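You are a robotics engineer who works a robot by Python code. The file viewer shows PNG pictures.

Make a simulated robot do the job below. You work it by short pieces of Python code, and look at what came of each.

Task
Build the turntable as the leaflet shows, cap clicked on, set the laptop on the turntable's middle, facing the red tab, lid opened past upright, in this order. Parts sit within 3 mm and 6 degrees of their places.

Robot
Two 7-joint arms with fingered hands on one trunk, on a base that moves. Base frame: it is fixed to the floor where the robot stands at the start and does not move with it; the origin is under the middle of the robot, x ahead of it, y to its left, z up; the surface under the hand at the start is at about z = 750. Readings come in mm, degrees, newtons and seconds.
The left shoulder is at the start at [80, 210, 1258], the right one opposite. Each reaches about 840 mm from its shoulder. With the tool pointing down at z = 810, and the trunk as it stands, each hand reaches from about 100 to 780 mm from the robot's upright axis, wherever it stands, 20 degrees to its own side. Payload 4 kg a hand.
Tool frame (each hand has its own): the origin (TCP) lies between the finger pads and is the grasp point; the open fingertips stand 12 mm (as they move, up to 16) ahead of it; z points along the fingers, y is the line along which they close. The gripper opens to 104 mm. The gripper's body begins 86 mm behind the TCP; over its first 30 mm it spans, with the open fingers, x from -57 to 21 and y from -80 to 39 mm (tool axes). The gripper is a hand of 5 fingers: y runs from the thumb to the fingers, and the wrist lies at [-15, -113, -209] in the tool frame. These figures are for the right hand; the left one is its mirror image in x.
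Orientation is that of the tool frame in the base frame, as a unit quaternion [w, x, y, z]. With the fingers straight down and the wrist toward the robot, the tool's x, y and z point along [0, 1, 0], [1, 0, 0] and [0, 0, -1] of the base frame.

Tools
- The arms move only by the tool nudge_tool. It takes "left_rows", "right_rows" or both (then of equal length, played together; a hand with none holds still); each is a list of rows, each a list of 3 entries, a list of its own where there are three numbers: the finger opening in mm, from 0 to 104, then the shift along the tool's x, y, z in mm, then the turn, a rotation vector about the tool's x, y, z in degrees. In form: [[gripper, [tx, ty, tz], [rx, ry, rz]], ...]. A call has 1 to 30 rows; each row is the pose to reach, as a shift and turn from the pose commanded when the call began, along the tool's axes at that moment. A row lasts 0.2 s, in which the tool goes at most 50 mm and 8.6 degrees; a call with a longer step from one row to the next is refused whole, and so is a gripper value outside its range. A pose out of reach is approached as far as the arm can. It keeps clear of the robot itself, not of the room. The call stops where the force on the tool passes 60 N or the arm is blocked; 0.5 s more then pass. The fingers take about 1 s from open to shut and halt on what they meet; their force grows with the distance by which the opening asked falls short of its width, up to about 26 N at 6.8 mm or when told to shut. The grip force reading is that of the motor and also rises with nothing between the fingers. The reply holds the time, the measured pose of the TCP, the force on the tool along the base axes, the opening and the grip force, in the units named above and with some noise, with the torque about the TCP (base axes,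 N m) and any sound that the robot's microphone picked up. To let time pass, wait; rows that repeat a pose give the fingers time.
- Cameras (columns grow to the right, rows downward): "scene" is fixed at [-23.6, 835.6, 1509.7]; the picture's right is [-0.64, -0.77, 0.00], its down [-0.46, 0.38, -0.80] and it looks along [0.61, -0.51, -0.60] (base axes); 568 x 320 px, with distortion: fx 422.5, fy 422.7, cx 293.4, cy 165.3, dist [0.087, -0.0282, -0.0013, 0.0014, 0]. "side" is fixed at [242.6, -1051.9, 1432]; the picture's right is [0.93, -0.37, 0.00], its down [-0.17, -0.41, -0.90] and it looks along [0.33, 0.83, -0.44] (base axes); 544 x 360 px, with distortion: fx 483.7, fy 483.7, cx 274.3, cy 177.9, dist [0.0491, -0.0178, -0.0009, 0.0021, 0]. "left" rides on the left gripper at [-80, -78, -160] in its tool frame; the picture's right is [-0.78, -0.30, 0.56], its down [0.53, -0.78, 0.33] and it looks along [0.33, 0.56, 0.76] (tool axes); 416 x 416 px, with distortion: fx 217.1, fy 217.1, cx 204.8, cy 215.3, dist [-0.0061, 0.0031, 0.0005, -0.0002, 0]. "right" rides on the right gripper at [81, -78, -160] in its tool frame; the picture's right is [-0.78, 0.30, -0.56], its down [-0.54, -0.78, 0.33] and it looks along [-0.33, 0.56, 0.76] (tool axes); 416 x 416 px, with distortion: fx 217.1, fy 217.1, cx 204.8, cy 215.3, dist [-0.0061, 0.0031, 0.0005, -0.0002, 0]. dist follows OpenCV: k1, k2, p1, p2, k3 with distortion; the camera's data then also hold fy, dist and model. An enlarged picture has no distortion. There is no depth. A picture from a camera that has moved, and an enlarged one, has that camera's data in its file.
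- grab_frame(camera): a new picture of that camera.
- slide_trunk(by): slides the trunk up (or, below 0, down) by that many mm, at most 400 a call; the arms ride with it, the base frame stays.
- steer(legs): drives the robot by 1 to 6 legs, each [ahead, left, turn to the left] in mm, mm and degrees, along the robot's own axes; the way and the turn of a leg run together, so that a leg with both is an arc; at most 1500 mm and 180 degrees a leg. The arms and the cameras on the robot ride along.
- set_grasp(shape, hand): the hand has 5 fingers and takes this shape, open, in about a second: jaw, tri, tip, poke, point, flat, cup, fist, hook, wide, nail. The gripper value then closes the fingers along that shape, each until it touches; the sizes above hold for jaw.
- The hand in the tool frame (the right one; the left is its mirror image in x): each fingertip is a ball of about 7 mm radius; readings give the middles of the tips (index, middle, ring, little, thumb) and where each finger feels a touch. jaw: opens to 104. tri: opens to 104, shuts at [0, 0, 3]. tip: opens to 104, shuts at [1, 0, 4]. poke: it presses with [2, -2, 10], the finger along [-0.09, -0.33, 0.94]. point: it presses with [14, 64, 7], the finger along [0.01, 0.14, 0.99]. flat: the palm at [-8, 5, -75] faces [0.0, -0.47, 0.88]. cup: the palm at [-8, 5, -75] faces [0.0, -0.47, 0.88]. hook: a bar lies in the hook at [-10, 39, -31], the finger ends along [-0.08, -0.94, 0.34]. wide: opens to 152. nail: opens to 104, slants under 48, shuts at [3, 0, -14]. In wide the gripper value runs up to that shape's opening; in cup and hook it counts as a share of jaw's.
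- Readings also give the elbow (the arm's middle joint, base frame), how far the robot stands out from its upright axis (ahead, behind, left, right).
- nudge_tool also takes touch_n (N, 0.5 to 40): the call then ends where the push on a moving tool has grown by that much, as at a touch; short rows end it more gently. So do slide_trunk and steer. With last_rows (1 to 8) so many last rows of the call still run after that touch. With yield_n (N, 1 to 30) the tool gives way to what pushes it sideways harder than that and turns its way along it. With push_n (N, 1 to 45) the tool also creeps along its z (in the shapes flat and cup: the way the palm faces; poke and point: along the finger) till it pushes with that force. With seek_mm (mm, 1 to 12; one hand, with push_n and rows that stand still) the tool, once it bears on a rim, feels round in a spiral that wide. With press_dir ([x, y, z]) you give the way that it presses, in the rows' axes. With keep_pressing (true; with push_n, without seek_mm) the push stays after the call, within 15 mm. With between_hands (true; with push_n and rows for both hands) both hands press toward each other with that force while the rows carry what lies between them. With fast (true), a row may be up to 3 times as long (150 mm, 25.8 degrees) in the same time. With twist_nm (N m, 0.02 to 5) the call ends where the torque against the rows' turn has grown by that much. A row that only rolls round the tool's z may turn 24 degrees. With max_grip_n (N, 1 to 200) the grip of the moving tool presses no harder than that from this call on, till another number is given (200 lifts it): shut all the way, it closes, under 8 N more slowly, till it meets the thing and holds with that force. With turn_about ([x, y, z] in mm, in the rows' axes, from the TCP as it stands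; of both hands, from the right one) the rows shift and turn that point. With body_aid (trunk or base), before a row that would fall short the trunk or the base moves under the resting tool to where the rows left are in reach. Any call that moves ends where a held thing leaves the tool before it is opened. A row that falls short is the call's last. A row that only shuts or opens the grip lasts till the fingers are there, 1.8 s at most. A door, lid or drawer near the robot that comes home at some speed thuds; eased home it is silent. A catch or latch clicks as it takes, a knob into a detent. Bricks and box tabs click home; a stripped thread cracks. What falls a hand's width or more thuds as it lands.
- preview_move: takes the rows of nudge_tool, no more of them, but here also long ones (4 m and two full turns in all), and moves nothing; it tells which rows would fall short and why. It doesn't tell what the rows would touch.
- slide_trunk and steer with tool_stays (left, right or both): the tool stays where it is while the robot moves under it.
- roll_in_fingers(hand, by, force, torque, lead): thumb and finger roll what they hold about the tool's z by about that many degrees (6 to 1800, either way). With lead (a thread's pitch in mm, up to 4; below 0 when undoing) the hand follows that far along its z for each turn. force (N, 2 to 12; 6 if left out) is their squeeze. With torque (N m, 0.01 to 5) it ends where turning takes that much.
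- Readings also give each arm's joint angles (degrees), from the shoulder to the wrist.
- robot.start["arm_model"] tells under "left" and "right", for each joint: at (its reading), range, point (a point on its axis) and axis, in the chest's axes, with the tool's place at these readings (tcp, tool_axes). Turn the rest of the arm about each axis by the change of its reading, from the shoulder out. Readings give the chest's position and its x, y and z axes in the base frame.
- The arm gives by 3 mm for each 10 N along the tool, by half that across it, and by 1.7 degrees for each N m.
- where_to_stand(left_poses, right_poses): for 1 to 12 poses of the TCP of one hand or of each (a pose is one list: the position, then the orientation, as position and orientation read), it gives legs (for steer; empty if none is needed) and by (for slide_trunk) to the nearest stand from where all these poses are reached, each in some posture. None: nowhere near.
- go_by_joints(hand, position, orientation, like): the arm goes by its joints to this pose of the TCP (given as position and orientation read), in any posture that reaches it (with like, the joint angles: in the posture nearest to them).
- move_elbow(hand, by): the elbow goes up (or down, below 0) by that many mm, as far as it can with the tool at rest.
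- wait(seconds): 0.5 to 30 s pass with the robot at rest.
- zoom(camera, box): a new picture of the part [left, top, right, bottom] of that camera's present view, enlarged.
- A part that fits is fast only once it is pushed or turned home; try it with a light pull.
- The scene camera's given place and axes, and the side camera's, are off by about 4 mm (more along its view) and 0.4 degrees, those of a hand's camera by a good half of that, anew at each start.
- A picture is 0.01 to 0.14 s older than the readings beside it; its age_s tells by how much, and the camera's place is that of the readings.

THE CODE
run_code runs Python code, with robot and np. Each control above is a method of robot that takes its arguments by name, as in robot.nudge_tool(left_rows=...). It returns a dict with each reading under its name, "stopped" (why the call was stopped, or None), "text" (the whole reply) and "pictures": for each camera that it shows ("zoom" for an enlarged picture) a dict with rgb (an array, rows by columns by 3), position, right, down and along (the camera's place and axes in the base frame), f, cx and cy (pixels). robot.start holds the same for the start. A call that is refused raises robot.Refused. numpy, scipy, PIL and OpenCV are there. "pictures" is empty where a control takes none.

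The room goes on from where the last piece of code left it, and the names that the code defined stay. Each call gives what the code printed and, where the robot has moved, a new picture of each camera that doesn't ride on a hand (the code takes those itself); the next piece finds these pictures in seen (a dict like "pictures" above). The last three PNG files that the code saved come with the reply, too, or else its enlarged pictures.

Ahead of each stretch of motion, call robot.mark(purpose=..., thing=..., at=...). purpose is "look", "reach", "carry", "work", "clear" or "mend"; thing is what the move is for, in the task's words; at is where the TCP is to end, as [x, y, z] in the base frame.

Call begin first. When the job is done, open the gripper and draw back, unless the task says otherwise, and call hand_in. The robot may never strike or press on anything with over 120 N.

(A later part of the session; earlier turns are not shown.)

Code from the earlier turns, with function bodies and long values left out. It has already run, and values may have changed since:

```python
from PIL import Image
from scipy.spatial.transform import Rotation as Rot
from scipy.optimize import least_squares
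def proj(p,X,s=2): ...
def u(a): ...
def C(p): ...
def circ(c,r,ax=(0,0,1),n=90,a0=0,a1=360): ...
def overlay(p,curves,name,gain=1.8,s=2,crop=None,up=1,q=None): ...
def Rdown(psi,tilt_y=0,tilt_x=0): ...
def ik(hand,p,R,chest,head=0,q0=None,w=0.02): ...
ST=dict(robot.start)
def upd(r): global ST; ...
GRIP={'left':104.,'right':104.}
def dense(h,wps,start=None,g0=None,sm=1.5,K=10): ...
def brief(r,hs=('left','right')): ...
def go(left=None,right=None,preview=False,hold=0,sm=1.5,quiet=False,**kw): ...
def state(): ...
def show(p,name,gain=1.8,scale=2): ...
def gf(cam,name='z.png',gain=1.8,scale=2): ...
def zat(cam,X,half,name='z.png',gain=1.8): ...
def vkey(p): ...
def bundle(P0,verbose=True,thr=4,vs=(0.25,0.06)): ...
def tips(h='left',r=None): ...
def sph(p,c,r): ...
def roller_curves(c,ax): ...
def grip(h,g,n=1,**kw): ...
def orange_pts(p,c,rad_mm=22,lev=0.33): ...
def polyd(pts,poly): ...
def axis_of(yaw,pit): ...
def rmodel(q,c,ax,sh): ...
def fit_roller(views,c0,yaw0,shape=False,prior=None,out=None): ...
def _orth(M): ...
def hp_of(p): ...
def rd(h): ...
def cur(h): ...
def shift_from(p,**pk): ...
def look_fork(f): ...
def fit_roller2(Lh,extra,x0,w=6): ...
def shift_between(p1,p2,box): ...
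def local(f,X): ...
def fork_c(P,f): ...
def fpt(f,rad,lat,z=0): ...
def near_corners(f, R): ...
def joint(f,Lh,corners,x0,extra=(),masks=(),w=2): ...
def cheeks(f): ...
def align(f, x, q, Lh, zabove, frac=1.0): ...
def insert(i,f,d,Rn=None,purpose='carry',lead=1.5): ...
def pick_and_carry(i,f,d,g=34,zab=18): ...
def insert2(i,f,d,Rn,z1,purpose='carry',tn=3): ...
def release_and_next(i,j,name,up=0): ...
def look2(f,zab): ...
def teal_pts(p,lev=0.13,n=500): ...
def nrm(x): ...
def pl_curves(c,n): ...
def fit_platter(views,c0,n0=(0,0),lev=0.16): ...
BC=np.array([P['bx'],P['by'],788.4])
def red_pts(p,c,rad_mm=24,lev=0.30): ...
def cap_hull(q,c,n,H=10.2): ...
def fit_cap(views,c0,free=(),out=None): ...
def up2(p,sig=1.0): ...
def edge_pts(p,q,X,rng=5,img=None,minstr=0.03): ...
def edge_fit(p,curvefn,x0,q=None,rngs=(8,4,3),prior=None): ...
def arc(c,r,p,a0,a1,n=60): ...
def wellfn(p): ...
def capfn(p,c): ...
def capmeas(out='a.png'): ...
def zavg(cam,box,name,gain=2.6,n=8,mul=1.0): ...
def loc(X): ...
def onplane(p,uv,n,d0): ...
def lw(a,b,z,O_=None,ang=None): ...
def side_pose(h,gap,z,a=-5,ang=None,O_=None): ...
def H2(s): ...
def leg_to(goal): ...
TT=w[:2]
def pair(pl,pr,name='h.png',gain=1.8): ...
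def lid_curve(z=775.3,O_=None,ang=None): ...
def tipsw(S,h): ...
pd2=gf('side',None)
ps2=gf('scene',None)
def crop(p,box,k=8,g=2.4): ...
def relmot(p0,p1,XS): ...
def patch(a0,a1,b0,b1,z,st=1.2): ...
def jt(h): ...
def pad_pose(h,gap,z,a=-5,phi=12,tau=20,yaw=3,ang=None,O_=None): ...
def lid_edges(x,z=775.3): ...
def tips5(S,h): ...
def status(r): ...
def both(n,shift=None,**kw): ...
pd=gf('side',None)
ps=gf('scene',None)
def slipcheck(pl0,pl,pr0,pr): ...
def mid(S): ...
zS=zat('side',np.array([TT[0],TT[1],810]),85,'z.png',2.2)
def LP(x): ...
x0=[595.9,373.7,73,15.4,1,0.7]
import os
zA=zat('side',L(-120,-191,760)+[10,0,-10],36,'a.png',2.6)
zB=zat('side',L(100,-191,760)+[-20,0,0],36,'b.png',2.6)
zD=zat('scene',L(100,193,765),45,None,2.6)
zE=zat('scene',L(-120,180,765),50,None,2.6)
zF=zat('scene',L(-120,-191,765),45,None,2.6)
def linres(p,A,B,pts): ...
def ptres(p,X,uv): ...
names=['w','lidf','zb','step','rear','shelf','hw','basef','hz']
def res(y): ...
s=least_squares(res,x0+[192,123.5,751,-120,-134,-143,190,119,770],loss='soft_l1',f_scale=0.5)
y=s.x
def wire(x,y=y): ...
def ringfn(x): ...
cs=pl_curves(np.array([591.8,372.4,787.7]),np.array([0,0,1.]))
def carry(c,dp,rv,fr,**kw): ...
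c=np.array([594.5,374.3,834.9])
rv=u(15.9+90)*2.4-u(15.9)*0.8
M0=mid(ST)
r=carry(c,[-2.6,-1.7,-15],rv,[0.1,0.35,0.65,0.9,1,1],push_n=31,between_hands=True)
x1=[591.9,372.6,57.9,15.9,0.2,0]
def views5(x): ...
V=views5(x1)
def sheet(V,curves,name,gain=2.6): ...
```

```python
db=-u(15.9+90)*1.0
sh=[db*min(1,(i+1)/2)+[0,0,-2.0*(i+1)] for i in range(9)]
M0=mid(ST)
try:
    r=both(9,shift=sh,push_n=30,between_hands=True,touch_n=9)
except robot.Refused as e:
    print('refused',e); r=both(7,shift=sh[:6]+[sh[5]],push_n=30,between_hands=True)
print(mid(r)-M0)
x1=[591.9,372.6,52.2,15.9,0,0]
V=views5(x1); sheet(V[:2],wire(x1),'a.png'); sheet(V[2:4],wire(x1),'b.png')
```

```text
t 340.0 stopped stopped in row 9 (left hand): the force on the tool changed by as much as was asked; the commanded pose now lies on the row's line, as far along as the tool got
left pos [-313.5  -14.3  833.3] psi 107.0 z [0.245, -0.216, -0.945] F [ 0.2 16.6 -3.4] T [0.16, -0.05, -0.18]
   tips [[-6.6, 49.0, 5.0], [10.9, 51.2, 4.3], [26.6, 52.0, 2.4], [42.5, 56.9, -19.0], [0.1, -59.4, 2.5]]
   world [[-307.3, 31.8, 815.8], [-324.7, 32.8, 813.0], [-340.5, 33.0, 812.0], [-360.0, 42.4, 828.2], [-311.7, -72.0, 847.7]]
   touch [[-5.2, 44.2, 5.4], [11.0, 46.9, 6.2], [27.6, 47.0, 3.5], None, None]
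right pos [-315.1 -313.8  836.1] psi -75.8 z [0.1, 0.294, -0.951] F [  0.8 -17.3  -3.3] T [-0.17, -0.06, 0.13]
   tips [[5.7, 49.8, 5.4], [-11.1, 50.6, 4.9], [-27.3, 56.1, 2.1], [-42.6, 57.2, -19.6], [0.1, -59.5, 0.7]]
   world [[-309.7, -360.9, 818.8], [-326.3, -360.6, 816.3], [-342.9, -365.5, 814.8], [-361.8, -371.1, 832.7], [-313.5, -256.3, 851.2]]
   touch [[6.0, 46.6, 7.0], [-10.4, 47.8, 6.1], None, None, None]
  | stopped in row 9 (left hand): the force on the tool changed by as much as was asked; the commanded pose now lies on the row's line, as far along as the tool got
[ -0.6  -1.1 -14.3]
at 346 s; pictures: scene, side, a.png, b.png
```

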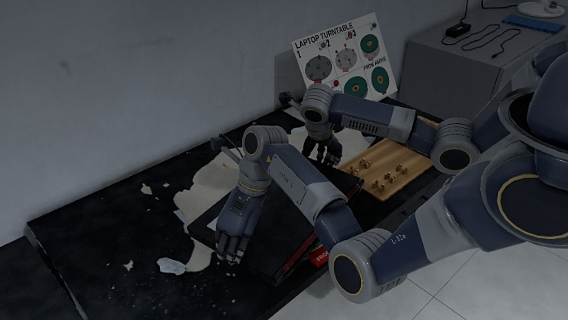

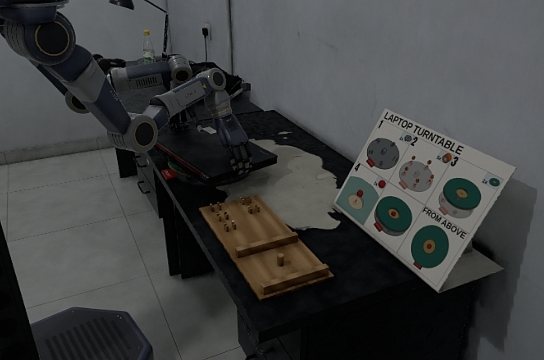

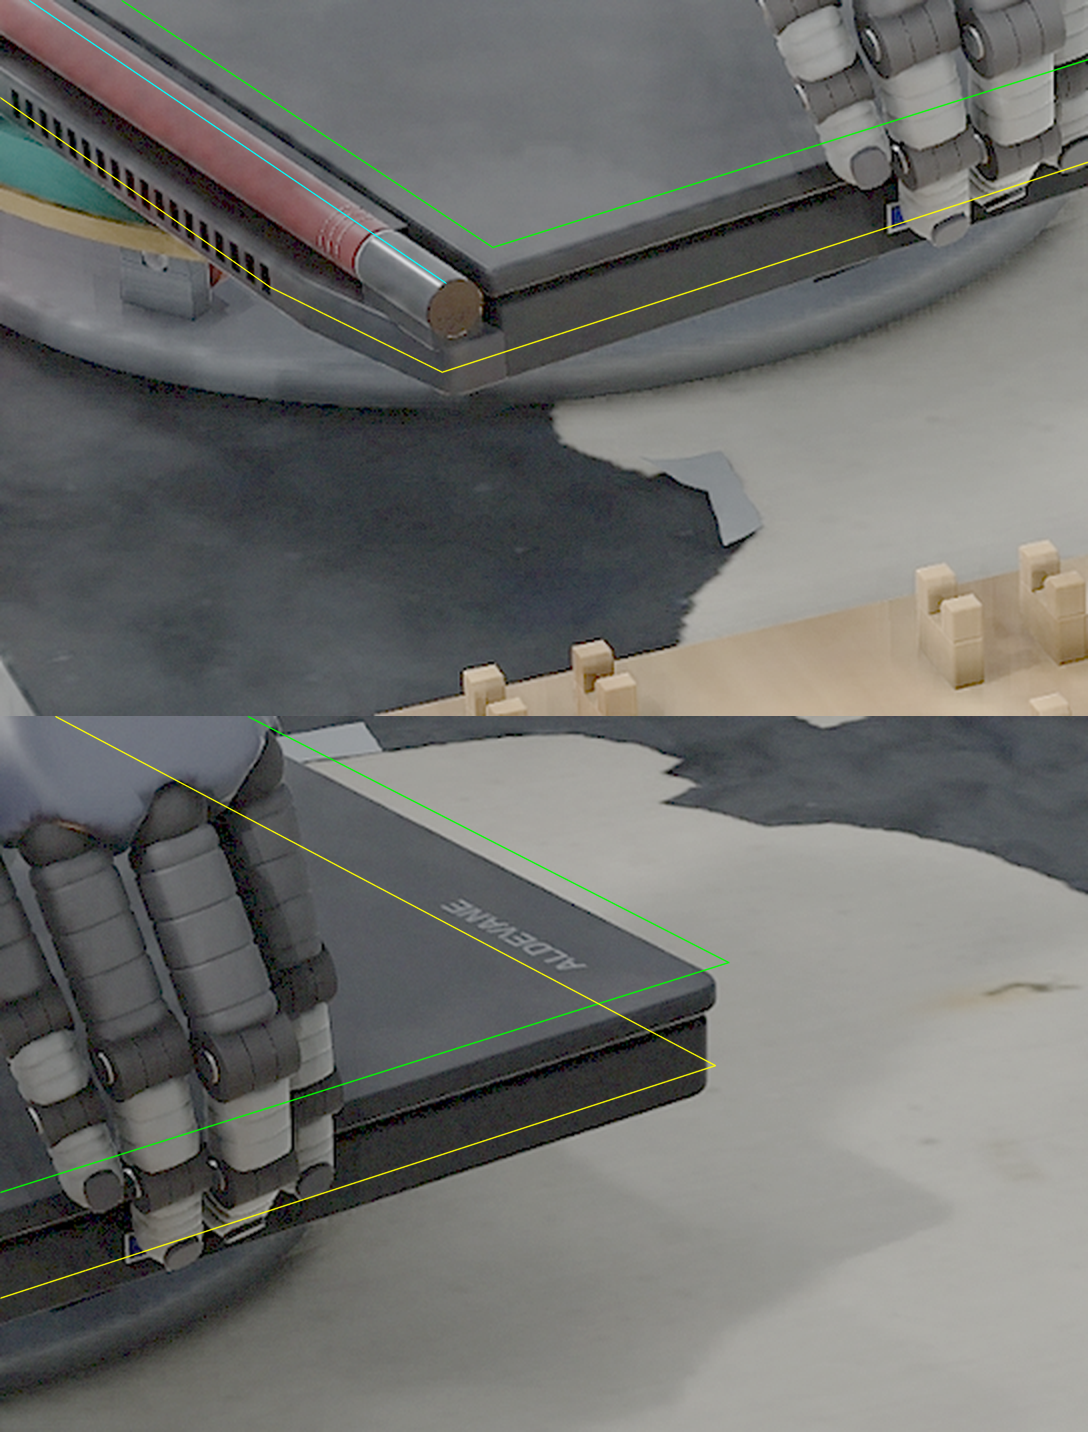

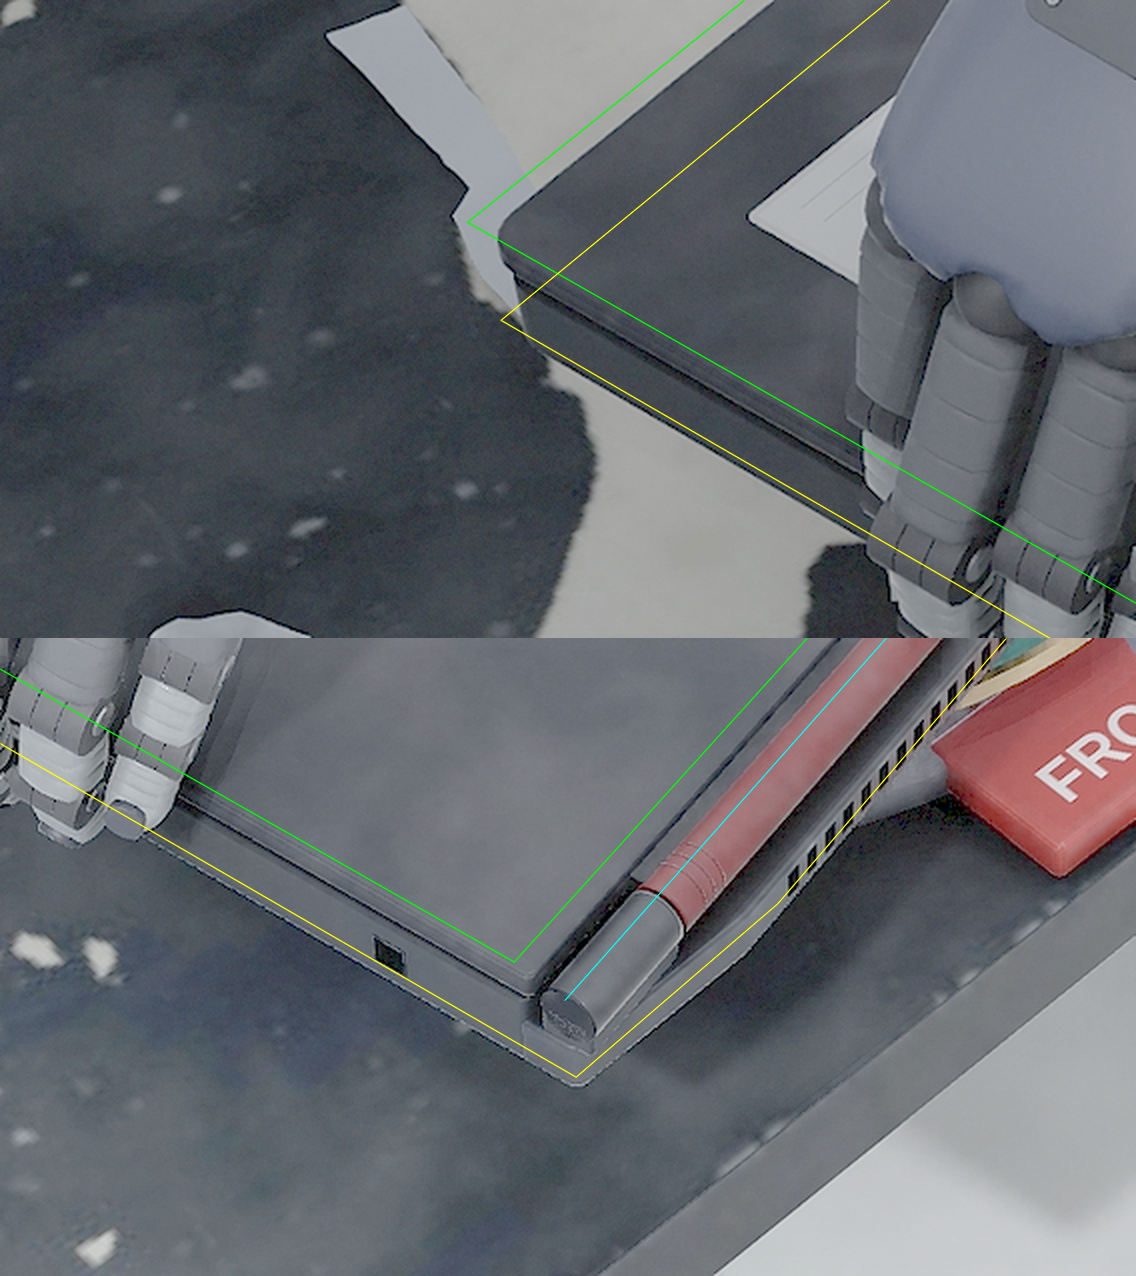

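```python
w_,lf_,zb_,st_,re_,sh_,hw_,bf_,hz_=y[6:]; bl_,br_=1+w_,1-w_
def seg(L,A,B,n=25):
    t=np.linspace(0,1,n)[:,None]; P_=np.array(A)*(1-t)+np.array(B)*t; return L(P_[:,0],P_[:,1],P_[:,2])
def multi_fit(VS,x0,rngs=(10,5,3),prior=None):
    x=np.array(x0,float); ims=[up2(p) for p,_ in VS]; qs=[C(p) for p,_ in VS]
    for rng in rngs:
        L=LP(x); E=[[edge_pts(p,q,seg(L,*s_),rng,im,0.012) for s_ in ss] for (p,ss),q,im in zip(VS,qs,ims)]
        def res(xx,split=False):
            L=LP(xx); r=[]
            for (p,ss),q,EE in zip(VS,qs,E):
                sc=2*p['f']/np.linalg.norm(L(0,0,770)-q['position'])
                for s_,e in zip(ss,EE):
                    if e: uv=proj(q,seg(L,*s_)[[k[0] for k in e]]); r.append(((uv-np.array([k[1] for k in e]))*np.array([k[2] for k in e])).sum(1)/sc)
                    elif split: r.append(np.zeros(1))
            if split: return r
            if prior: r.append(prior(xx))
            return np.concatenate(r)
        s=least_squares(res,x,loss='cauchy',f_scale=0.4); x=s.x
    print(np.round(x,2).tolist(),'seg medians',[round(float(np.median(t)),1) for t in res(x,True)]); return x
SEG=[[((-115,br_,zb_),(-30,br_,zb_)),((sh_,-135,zb_),(sh_,0,zb_))],
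     [((30,br_,zb_),(110,br_,zb_)),((lf_,-180,775.3),(lf_,-20,775.3))],
     [((lf_,180,775.3),(lf_,120,775.3)),((110,bl_,zb_),(30,bl_,zb_))],
     [((-50,bl_,zb_),(-115,bl_,zb_)),((sh_,135,zb_),(sh_,60,zb_))],
     [((-110,br_,775.3),(0,br_,775.3))]]
xs=multi_fit(list(zip(V,SEG)),[591.9,372.6,47,15.9,0,0])
xs=multi_fit(list(zip(V,SEG)),xs,prior=lambda x:np.array([x[4],x[5]])*10)
sheet(V[:2],wire(xs),'a.png'); sheet(V[2:],wire(xs),'b.png')
```

```text
[592.36, 371.4, 47.15, 15.86, 0.01, -0.12] seg medians [0.1, 0.3, -0.1, -0.0, 0.2, -0.4, 0.1, -0.4, -0.2]
[591.8, 371.22, 47.25, 15.82, 0.14, -0.09] seg medians [-0.0, 0.3, 0.0, 0.1, 0.1, -0.1, 0.1, -0.2, -0.1]
at 346 s; pictures: a.png, b.png
```

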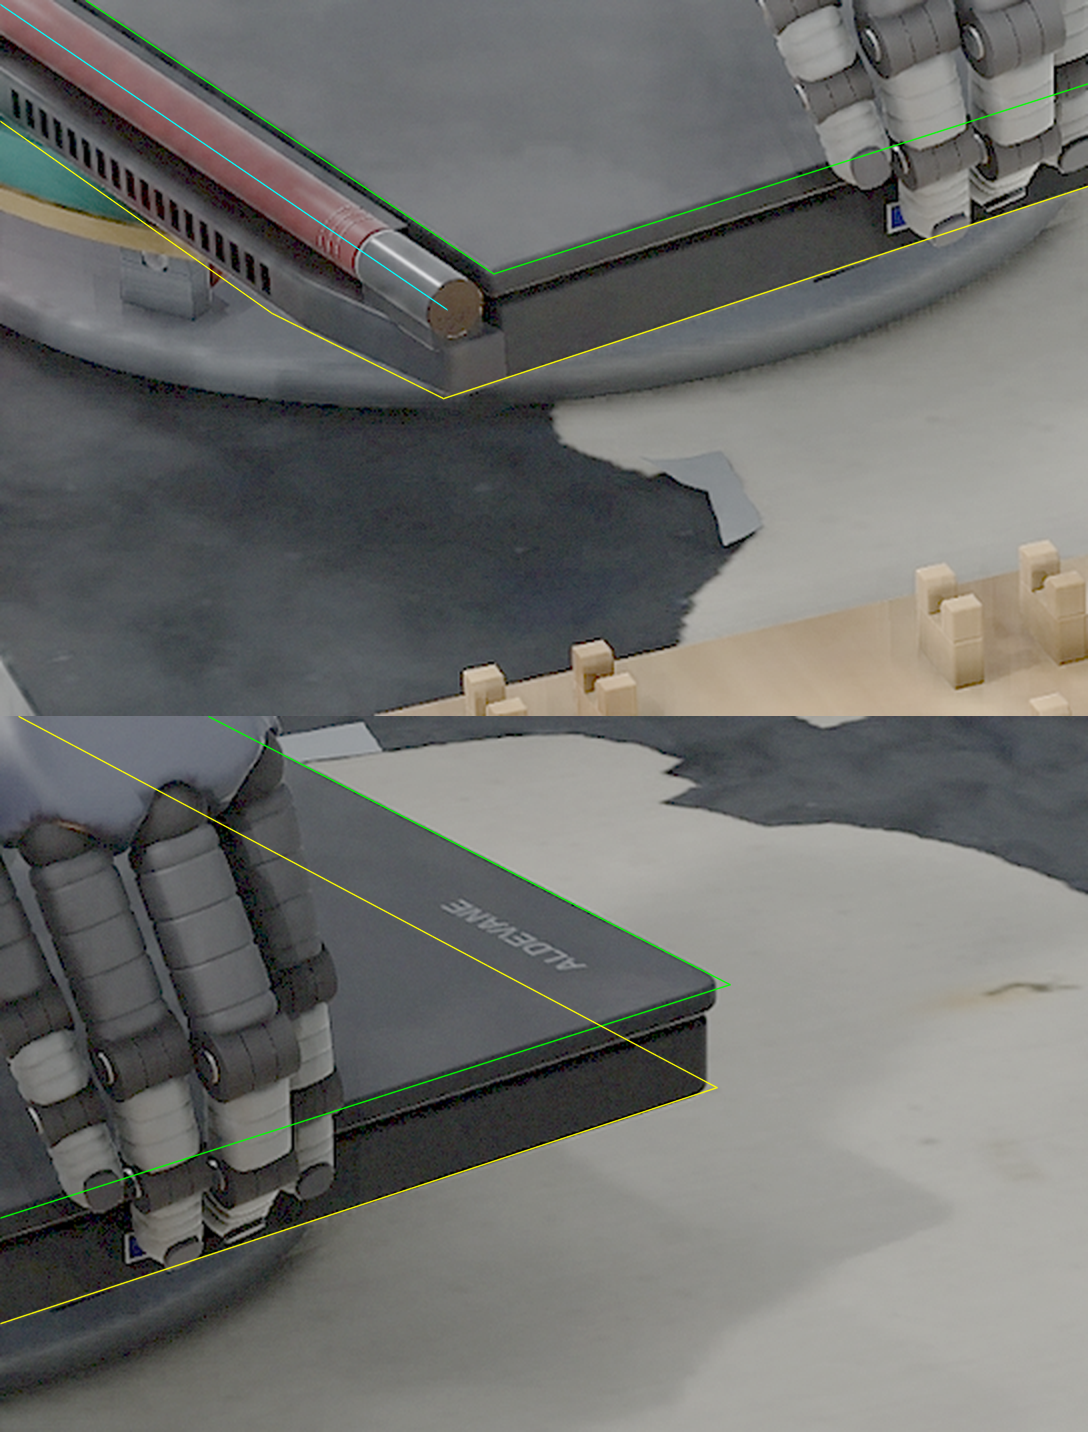

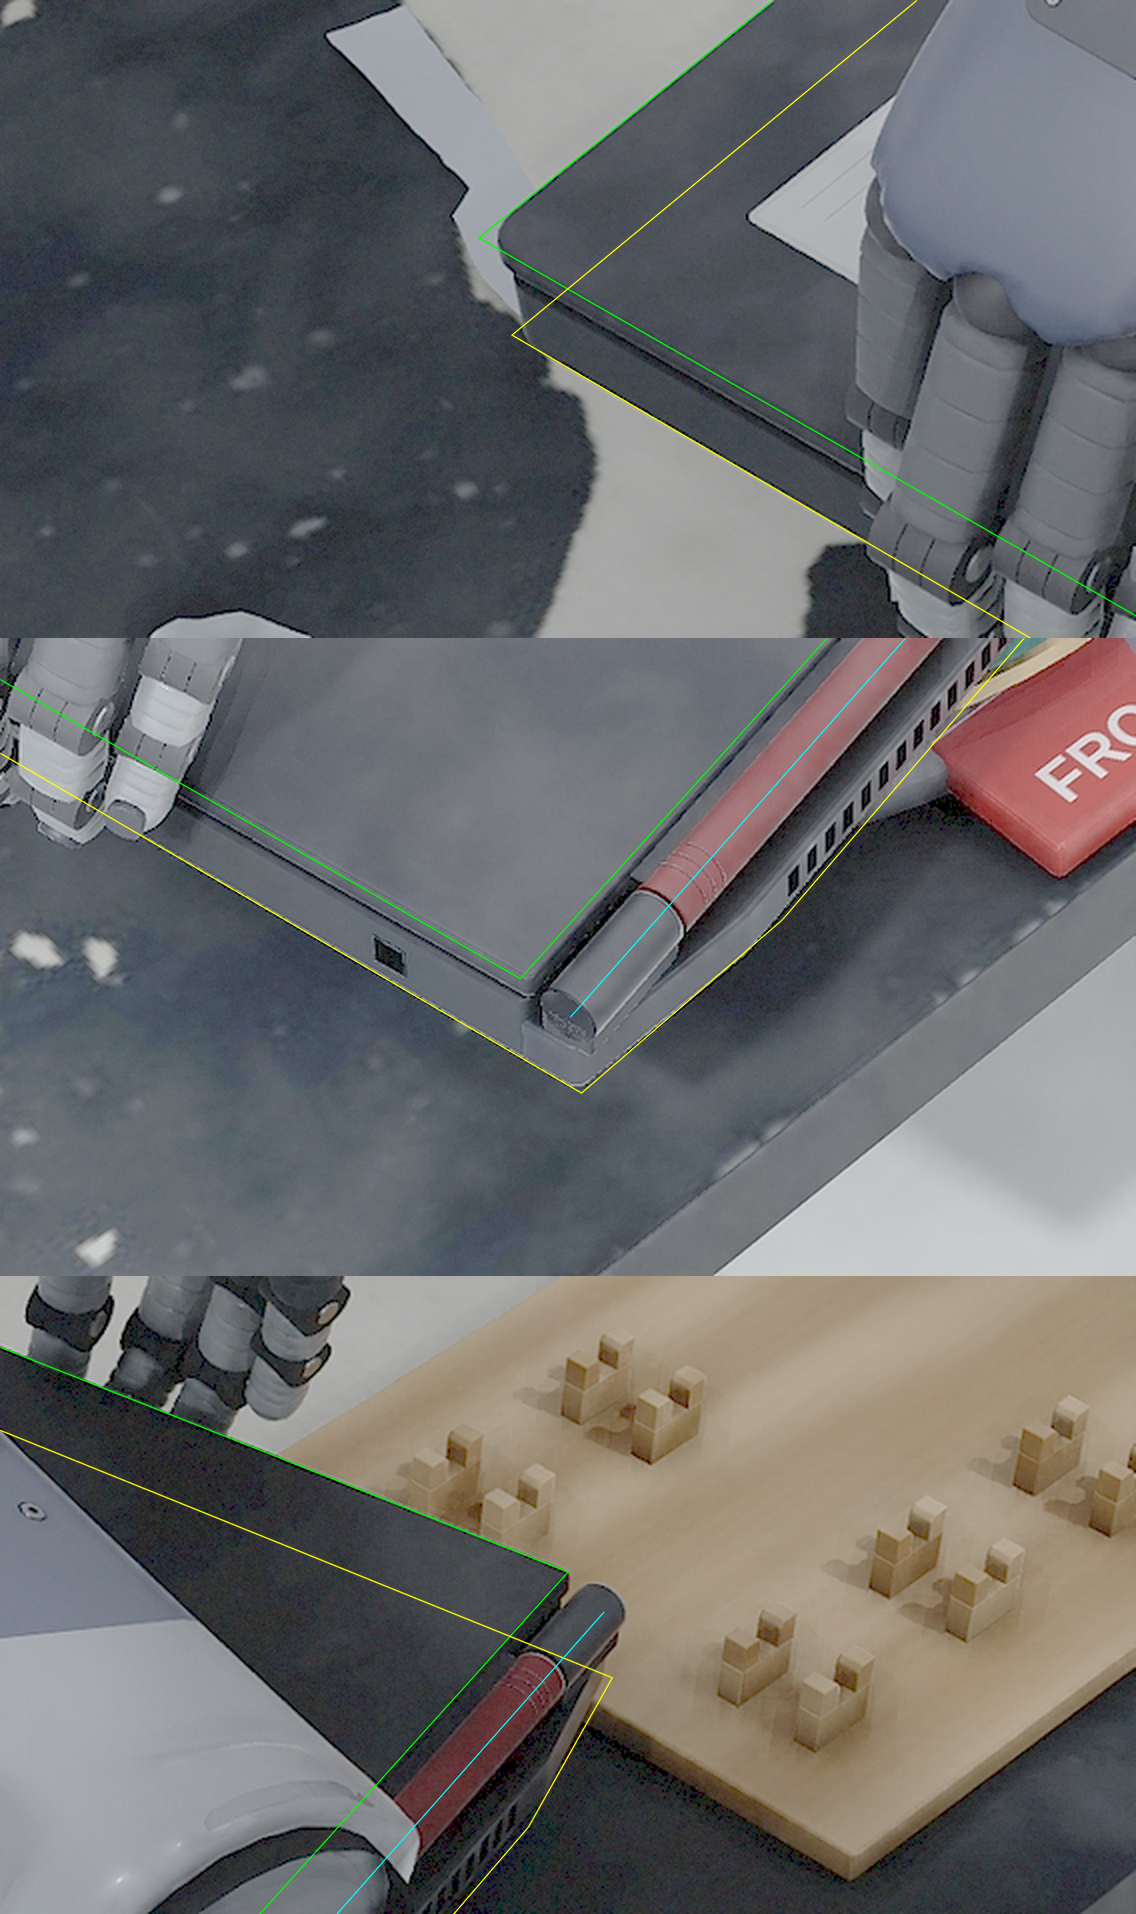

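```python
AX=np.array([592.0,372.0,0]); LZ=47.2; ZL=775.3+LZ
chest=np.array(ST['chest position']); hd=ST['robot x, y, heading'][2]
PK=np.array([2,-2,10.])
def spin_pose(ang,z,r_=145,psi=None):
    f=(ang-70)/168; psi=58-14*f if psi is None else psi
    R=Rdown(psi,0,-33); return AX+u(ang)*r_+[0,0,z]-R@PK,R
q=ST['right_joint angles']
for ang in(70,110,150,190,238):
    p,R=spin_pose(ang,ZL); q,e,el=ik('right',p,R,chest,hd,q0=q); print(ang,np.round(q).tolist(),round(e,1),el.round(),'cam',(p+R@[81,-78,-160]).round())
FA=183.7; HG=AX-u(FA)*121.2+[0,0,770.1+LZ]
def lid_pt(th,rad,n=0): 
    t=np.radians(th); return HG+(u(FA)*np.cos(t)+np.array([0,0,np.sin(t)]))*rad+(-u(FA)*np.sin(t)+np.array([0,0,np.cos(t)]))*n
TB=np.array([0,-33,4.])
q=[0,0,0,60,0,0,0]
for th,pit in((0,0),(20,0),(45,8),(70,18),(90,25),(110,30)):
    R=Rdown(FA-180,0,-90+pit); p=lid_pt(th,245,-6)-R@TB; q,e,el=ik('left',p,R,chest,hd,q0=q); print(th,p.round(),np.round(q).tolist(),round(e,1),el.round(),'wrist',(p+R@[15,-113,-209]).round())
W={}
pw=np.array([335,560,880.]); Rw_=Rdown(FA-180-10,0,-80)
for h,s in(('left',1),('right',-1)):
    p,R=cur(h); o=u(15.8+90)*s
    W[h]=[dict(p=p+[0,0,-1]+o*8,n=1.2),dict(p=p+[0,0,0]+o*38,v=18),dict(p=p+[0,0,62]+o*38,v=35)]
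W['left']+=[dict(p=pw,R=Rw_,g=56,w=7.5)]
ph,Rh_=spin_pose(70,ZL+56); W['right']+=[dict(p=ph,R=Rh_,w=7.5)]
DS={h:dense(h,W[h]) for h in W}
for h in W:
    d=DS[h]; print(h,len(d[0]))
    for pp,RR,gg in zip(d[0][::20],d[1][::20],d[2][::20]):
        T=jt(h).copy(); T[:,1]-=np.sign(T[:,1])*(104-gg)/2; X=pp+T@RR.T; print('  ',pp.round(),'lowest',X[np.argmin(X[:,2])].round(),'cam',(pp+RR@[81*(1 if h=='right' else -1),-78,-160]).round())
r=go(left=W['left'],right=W['right'],preview=True)
```

```text
70 [-3.0, 44.0, -59.0, 38.0, -47.0, 5.0, 84.0] 0.0 [ 378.   84. 1036.] cam [492. 418. 924.]
110 [6.0, 34.0, -75.0, 62.0, -36.0, -16.0, 75.0] 0.0 [ 348.   43. 1008.] cam [388. 426. 924.]
150 [36.0, 23.0, -102.0, 83.0, -44.0, -27.0, 74.0] 0.0 [291. -25. 985.] cam [307. 372. 924.]
190 [63.0, 36.0, -135.0, 97.0, -55.0, -34.0, 94.0] 0.0 [ 299. -112. 1025.] cam [286. 284. 924.]
238 [77.0, 46.0, -136.0, 96.0, -66.0, -22.0, 110.0] 0.0 [ 276. -170. 1062.] cam [348. 197. 924.]
0 [464. 364. 844.] [-27.0, 4.0, -14.0, 33.0, 24.0, 93.0, -17.0] 0.0 [ 75. 447. 958.] wrist [255. 365. 731.]
20 [477. 365. 928.] [-25.0, -6.0, -10.0, 63.0, 18.0, 74.0, -20.0] 0.0 [ 21. 455. 963.] wrist [268. 366. 815.]
45 [ 536.  368. 1020.] [-23.0, -6.0, -9.0, 87.0, 25.0, 42.0, -30.0] 0.0 [ 25. 452. 962.] wrist [313. 369. 937.]
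70 [ 630.  374. 1078.] [-31.0, 11.0, 5.0, 89.0, 57.0, 17.0, -61.0] 0.1 [110. 430. 960.] wrist [ 396.  374. 1035.]
90 [ 717.  380. 1094.] [-26.0, 29.0, 3.0, 76.0, 99.0, 11.0, -103.0] 0.1 [196. 418. 986.] wrist [ 480.  380. 1080.]
110 [ 804.  386. 1080.] [-20.0, 46.0, -3.0, 51.0, 88.0, 11.0, -86.0] 0.0 [ 272.  426. 1035.] wrist [ 566.  385. 1087.]
left 240
   [566. 515. 835.] lowest [540. 565. 812.] cam [ 624.  508. 1021.]
   [563. 526. 834.] lowest [537. 576. 811.] cam [ 621.  518. 1021.]
   [556. 551. 850.] lowest [530. 601. 827.] cam [ 614.  543. 1037.]
   [549. 552. 896.] lowest [509. 600. 875.] cam [ 599.  532. 1084.]
   [524. 553. 894.] lowest [494. 607. 879.] cam [ 546.  494. 1079.]
   [499. 554. 892.] lowest [479. 611. 884.] cam [ 488.  463. 1065.]
   [474. 555. 891.] lowest [465. 507. 875.] cam [ 428.  439. 1041.]
   [449. 556. 889.] lowest [436. 516. 865.] cam [ 369.  426. 1010.]
   [424. 557. 887.] lowest [410. 526. 857.] cam [311. 423. 973.]
   [400. 558. 885.] lowest [386. 536. 850.] cam [259. 431. 932.]
   [375. 559. 883.] lowest [364. 546. 846.] cam [213. 450. 892.]
   [350. 559. 881.] lowest [343. 555. 844.] cam [175. 478. 853.]
right 245
   [643. 234. 838.] lowest [647. 178. 816.] cam [ 688.  274. 1024.]
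   [647. 223. 837.] lowest [650. 167. 816.] cam [ 691.  263. 1024.]
   [654. 198. 853.] lowest [657. 142. 832.] cam [ 698.  238. 1039.]
   [654. 208. 899.] lowest [662. 152. 879.] cam [ 689.  253. 1086.]
   [652. 241. 898.] lowest [661. 178. 881.] cam [ 654.  298. 1085.]
   [651. 274. 897.] lowest [676. 215. 884.] cam [ 619.  336. 1080.]
   [649. 308. 896.] lowest [689. 255. 888.] cam [ 583.  365. 1070.]
   [648. 341. 894.] lowest [592. 359. 883.] cam [ 551.  387. 1058.]
   [647. 375. 893.] lowest [590. 379. 875.] cam [ 524.  401. 1043.]
   [645. 408. 892.] lowest [591. 398. 867.] cam [ 504.  410. 1026.]
   [644. 442. 890.] lowest [597. 419. 861.] cam [ 491.  414. 1009.]
   [642. 476. 889.] lowest [606. 441. 856.] cam [488. 416. 993.]
   [641. 503. 888.] lowest [615. 461. 854.] cam [491. 417. 980.]
25 rows
every row is in reach
left fingertips at the last pose, as now bent (base frame): [[348.0, 550.0, 932.0], [350.0, 567.0, 937.0], [349.0, 584.0, 938.0], [331.0, 601.0, 938.0], [327.0, 558.0, 820.0]]
right fingertips at the last pose, as now bent (base frame): [[657.0, 551.0, 917.0], [674.0, 545.0, 919.0], [687.0, 534.0, 922.0], [693.0, 515.0, 938.0], [612.0, 465.0, 856.0]]
at 353 s; pictures: scene, side
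```

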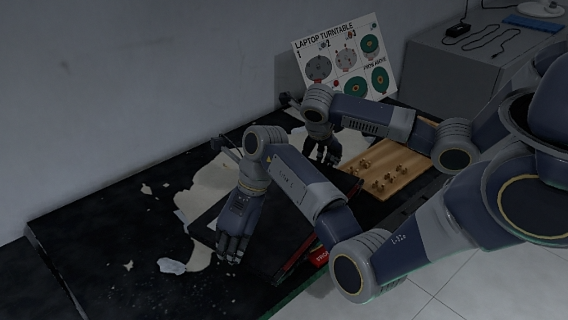

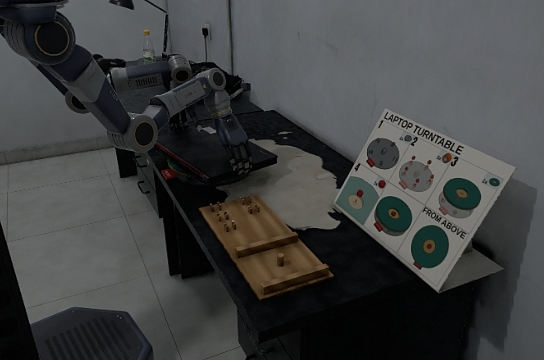

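```python
robot.mark(purpose='clear',thing='laptop',at=[654,198,900])
r=go(left=W['left'][:3],right=W['right'][:3]); print(r['left_fingertips'],r['right_fingertips'])
ok=r['stopped'] is None and max(np.abs(r['left_wrist_force']).max(),np.abs(r['right_wrist_force']).max())<3
if ok:
    robot.mark(purpose='reach',thing='laptop lid, to turn the turntable',at=[float(t) for t in spin_pose(70,ZL)[0]])
    r=go(left=W['left'][3:],right=W['right'][3:])
    if r['stopped'] is None:
        r=upd(robot.set_grasp(shape='poke',hand='right')); brief(r); print(r['right_fingertips'],r['right_gripper_width'])
V=views5(xs)
xs1=multi_fit(list(zip(V,SEG)),xs,prior=lambda x:np.array([x[4],x[5]])*10)
sheet(V[:2],wire(xs1),'a.png'); sheet(V[2:4],wire(xs1),'b.png')
```

```text
t 358.1 stopped: None
  left [557.7, 546.8, 897.2] psi 106.7 z [0.251, -0.231, -0.94] F [-1.1, 0.5, 0.3] T [0.01, 0.04, 0.03] w 101.4 gf 0.1
  right [651.2, 200.7, 899.9] psi -75.5 z [0.098, 0.309, -0.946] F [-1.0, 0.5, 0.1] T [0.01, -0.01, 0.0] w 96.7 gf 0.0
  | left joints allow a turn about the tool's z of: [260.0, -90.0]
  | right joints allow a turn about the tool's z of: [90.0, -260.0]
[[-5.8, 59.6, 1.9], [11.0, 58.6, 3.6], [27.9, 59.3, -0.8], [42.5, 56.9, -19.0], [0.1, -59.4, 2.5]] [[6.0, 58.8, 2.9], [-10.7, 58.7, 3.8], [-28.1, 59.0, -0.4], [-42.6, 57.2, -19.6], [0.1, -59.5, 0.7]]
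t 366.0 stopped: None
  left [334.8, 558.7, 880.8] psi -6.3 z [0.98, -0.11, -0.167] F [-0.2, 0.3, 0.6] T [0.03, -0.02, 0.02] w 56.6 gf 0.1
  right [640.0, 504.0, 886.4] psi 57.8 z [0.292, 0.459, -0.839] F [0.2, -0.4, 0.1] T [0.04, 0.03, -0.02] w 96.7 gf 0.0
  | left joints allow a turn about the tool's z of: [70.0, 0.0]
  | right joints allow a turn about the tool's z of: [0.0, -70.0]
t 368.0 stopped: None
  left [334.8, 559.1, 881.3] psi -6.0 z [0.98, -0.111, -0.166] F [0.5, -1.3, -0.6] T [0.01, -0.05, 0.02] w 56.6 gf 0.1
  right [640.0, 504.0, 886.8] psi 57.8 z [0.293, 0.462, -0.837] F [0.1, -0.1, 0.4] T [0.0, 0.0, 0.02] w 0.1 gf 0.1
[[2.3, 5.1, 3.5], [-9.2, -3.3, -44.9], [-25.2, -7.1, -50.8], [-38.7, -9.1, -55.5], [11.4, 0.0, -38.9]] 0.1
[592.71, 371.28, 46.79, 15.67, -0.03, -0.18] seg medians [0.0, 0.3, -0.2, -0.0, 0.5, -0.2, 0.0, -0.3, -0.1]
at 368 s; pictures: scene, side, a.png, b.png
```

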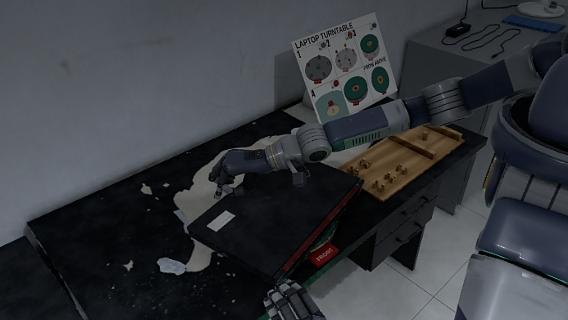

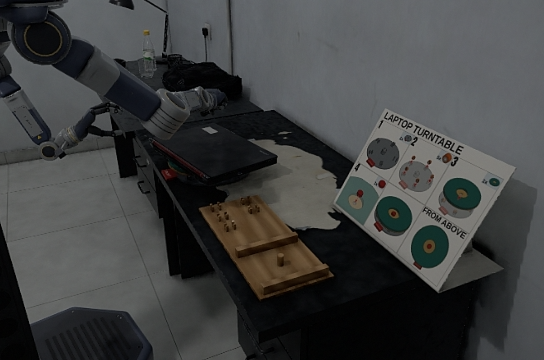

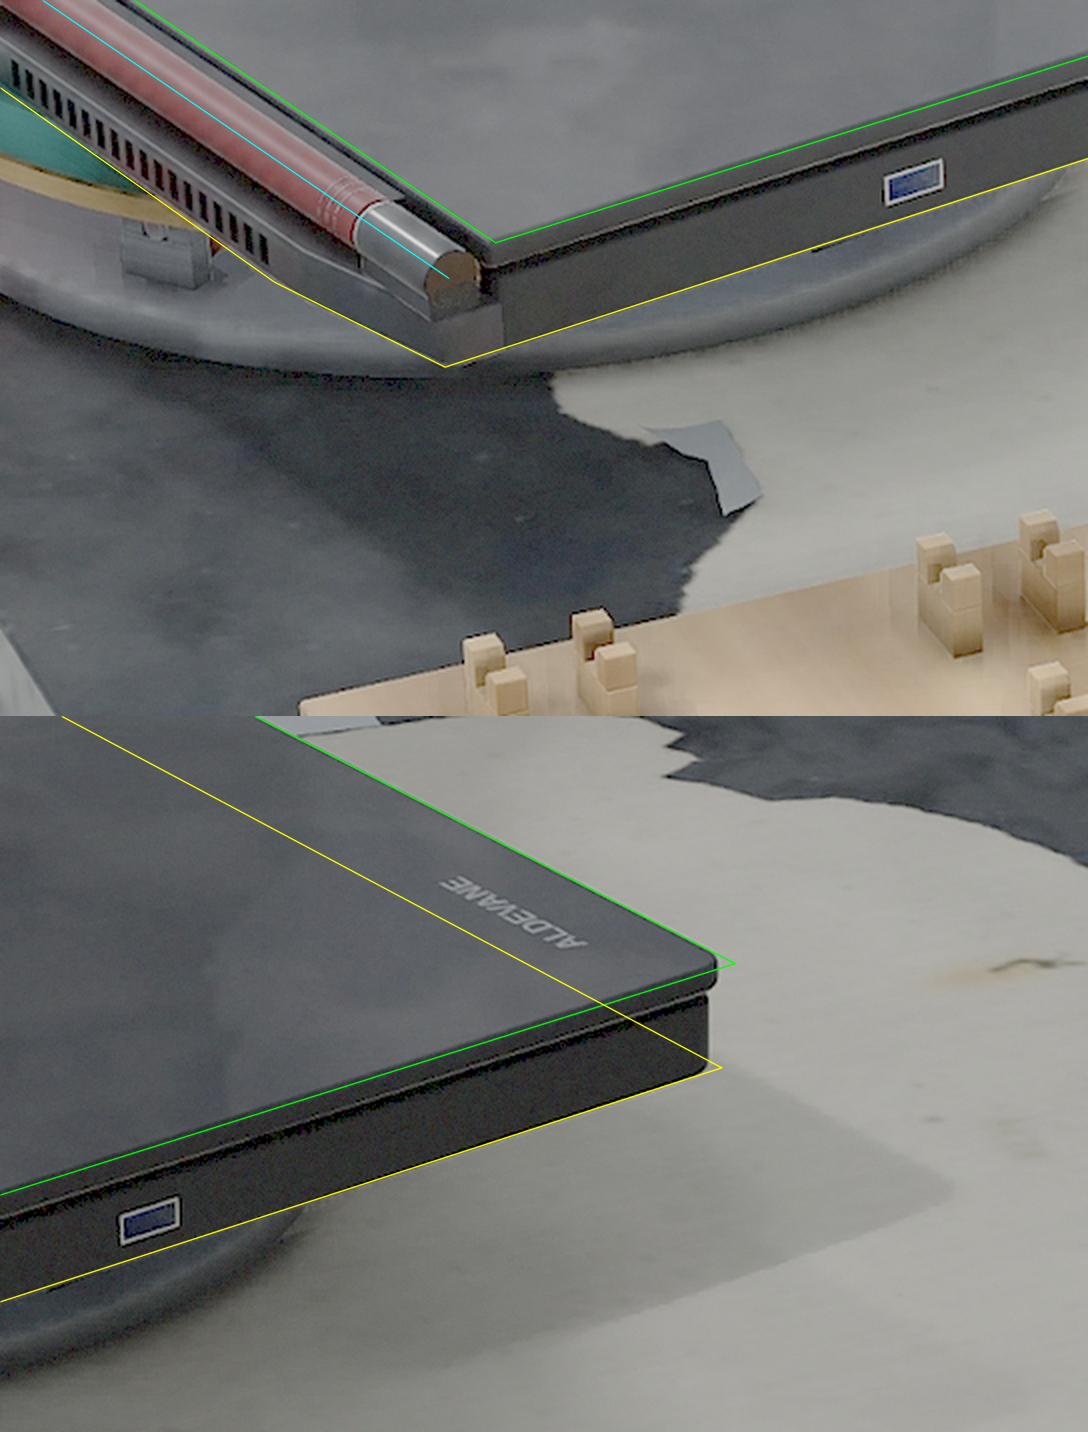

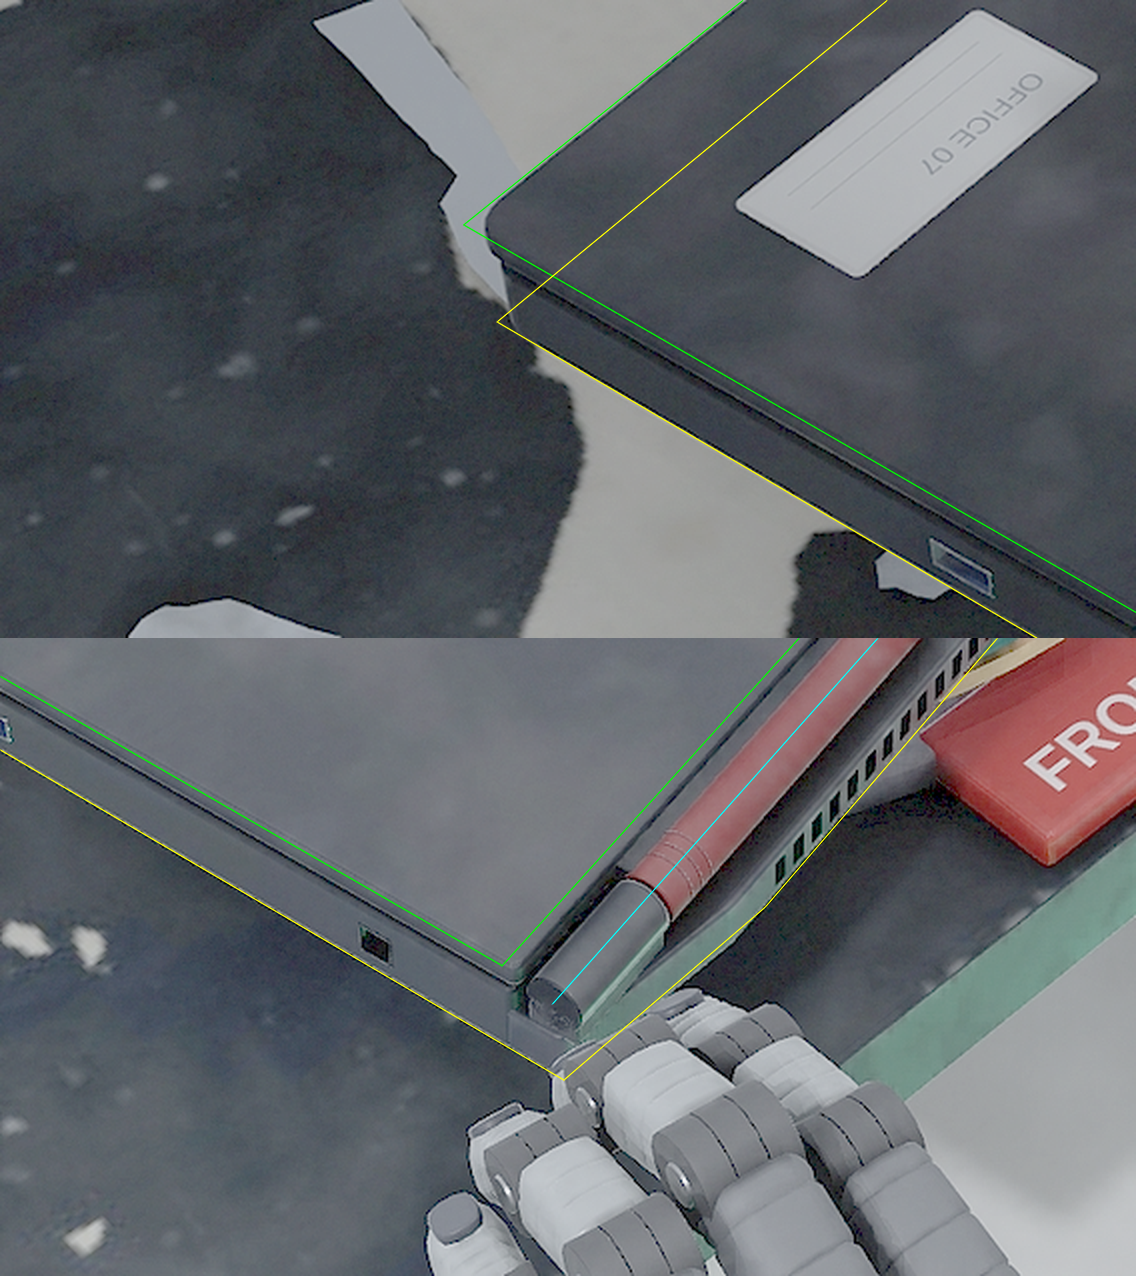

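```python
p,R=cur('right'); IT=np.array([2.3,5.1,3.5])
def spin_pose(ang,z,r_=145,psi=None):
    f=(ang-70)/168; psi=58-14*f if psi is None else psi
    R=Rdown(psi,0,-33); return AX+u(ang)*r_+[0,0,z+6]-R@IT,R
wps=[dict(p=spin_pose(a,ZL+3)[0],R=spin_pose(a,ZL)[1],v=50) for a in np.linspace(70,238,15)]
r=go(right=wps,preview=True)
if 'every row is in reach' in r['text']:
    p1,R1=spin_pose(70,ZL-3)
    r=go(right=[dict(p=p1+[0,0,12],R=R1,v=25),dict(p=p1,v=3)],touch_n=3); print(r.get('right_touch'))
    p,R=cur('right'); X=p+R@IT; print(X,np.hypot(*(X-AX)[:2]),np.degrees(np.arctan2(*(X-AX)[1::-1])))
```

```text
13 rows
every row is in reach
right fingertips at the last pose, as now bent (base frame): [[516.0, 249.0, 831.0], [500.0, 218.0, 868.0], [507.0, 202.0, 871.0], [514.0, 189.0, 873.0], [490.0, 236.0, 864.0]]
t 371.3 stopped: stopped in row 7 (right hand): the force on the tool changed by as much as was asked; the commanded pose now lies on the row's line, as far along as the tool got
  right [639.0, 504.4, 833.1] psi 58.3 z [0.286, 0.461, -0.84] F [0.1, 0.5, 1.2] T [0.0, -0.01, 0.0] w 0.1 gf 0.2
  | right_touch: [[3.0, -3.2, 7.7], -, -, -, -]
  | right joints allow a turn about the tool's z of: [0.0, -50.0]
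  | stopped in row 7 (right hand): the force on the tool changed by as much as was asked; the commanded pose now lies on the row's line, as far along as the tool got
[[3.0, -3.2, 7.7], None, None, None, None]
[640.9 509.1 834.7] 145.56061740357543 70.38425011919819
at 371 s; pictures: scene, side
```

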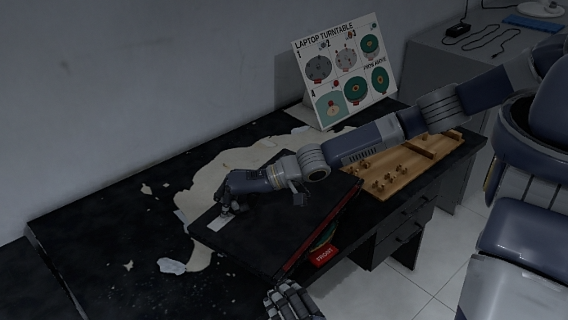

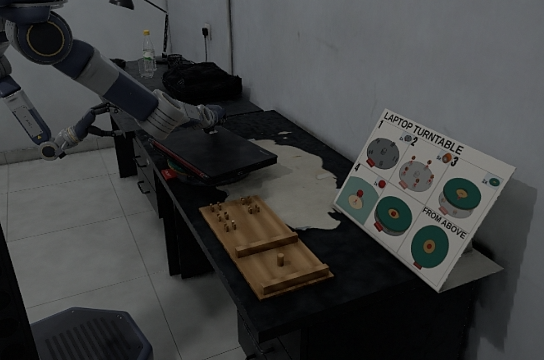

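```python
def arc_rows(h,total,n,dpsi,pre=2,post=2,ct=np.array([3,-3.2,7.7])):
    p0,R0_=cur(h); X0=p0+R0_@ct; ax=np.array([AX[0],AX[1],X0[2]])
    v=np.minimum(1,np.minimum(np.arange(1,n+1),np.arange(n,0,-1))/max(1,min(5,n/2))); f=np.r_[np.zeros(pre),np.cumsum(v)/v.sum(),np.ones(post)]
    rows=[]
    for t in f:
        X=ax+Rot.from_euler('z',total*t,degrees=True).apply(X0-ax); R=Rot.from_euler('z',dpsi*t,degrees=True).as_matrix()@R0_; p=X-R@ct
        rows.append([GRIP[h],[float(k) for k in R0_.T@(p-p0)],[float(k) for k in np.degrees(Rot.from_matrix(R0_.T@R).as_rotvec())]])
    return rows,[float(k) for k in R0_.T@[0,0,-1.]]
rows,pdn=arc_rows('right',168.0,26,-14)
robot.mark(purpose='work',thing='turntable with the laptop, to face the red tab',at=[float(t) for t in spin_pose(238,ZL+3)[0]])
try: r=upd(robot.nudge_tool(right_rows=rows,push_n=6,press_dir=pdn))
except robot.Refused as e:
    print('refused',e); r=upd(robot.nudge_tool(right_rows=rows,push_n=6))
brief(r); p,R=cur('right'); X=p+R@[3,-3.2,7.7]; print(X,np.hypot(*(X-AX)[:2]),np.degrees(np.arctan2(*(X-AX)[1::-1]))%360)
x2=[592,372,47,183.7,0,0]
zS=zat('side',np.array([TT[0],TT[1],810]),85,None); zC=zat('scene',np.array([TT[0],TT[1],810]),125,None)
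overlay(zS,wire(x2),'z.png',2.4); overlay(zC,wire(x2),'c.png',2.4)
```

```text
t 377.6 stopped: None
  left [333.5, 558.5, 881.4] psi -6.4 z [0.98, -0.112, -0.165] F [0.3, 0.6, 0.3] T [0.02, -0.02, 0.0] w 56.6 gf 0.0
  right [520.2, 246.0, 832.0] psi 44.6 z [0.389, 0.384, -0.837] F [-2.5, -2.0, 4.6] T [-0.04, 0.0, 0.01] w 0.1 gf 0.0
  | left_mean force: [0.05, 0.31, -0.2]
  | right_mean force: [-1.51, -0.95, 5.67]
  | right_touch: [[2.3, -0.7, 7.8], -, -, -, -]
  | right joints allow a turn about the tool's z of: [10.0, -60.0]
[520.6 249.2 824.5] 142.04347702634556 239.82315323666384
at 378 s; pictures: scene, side, z.png, c.png
```

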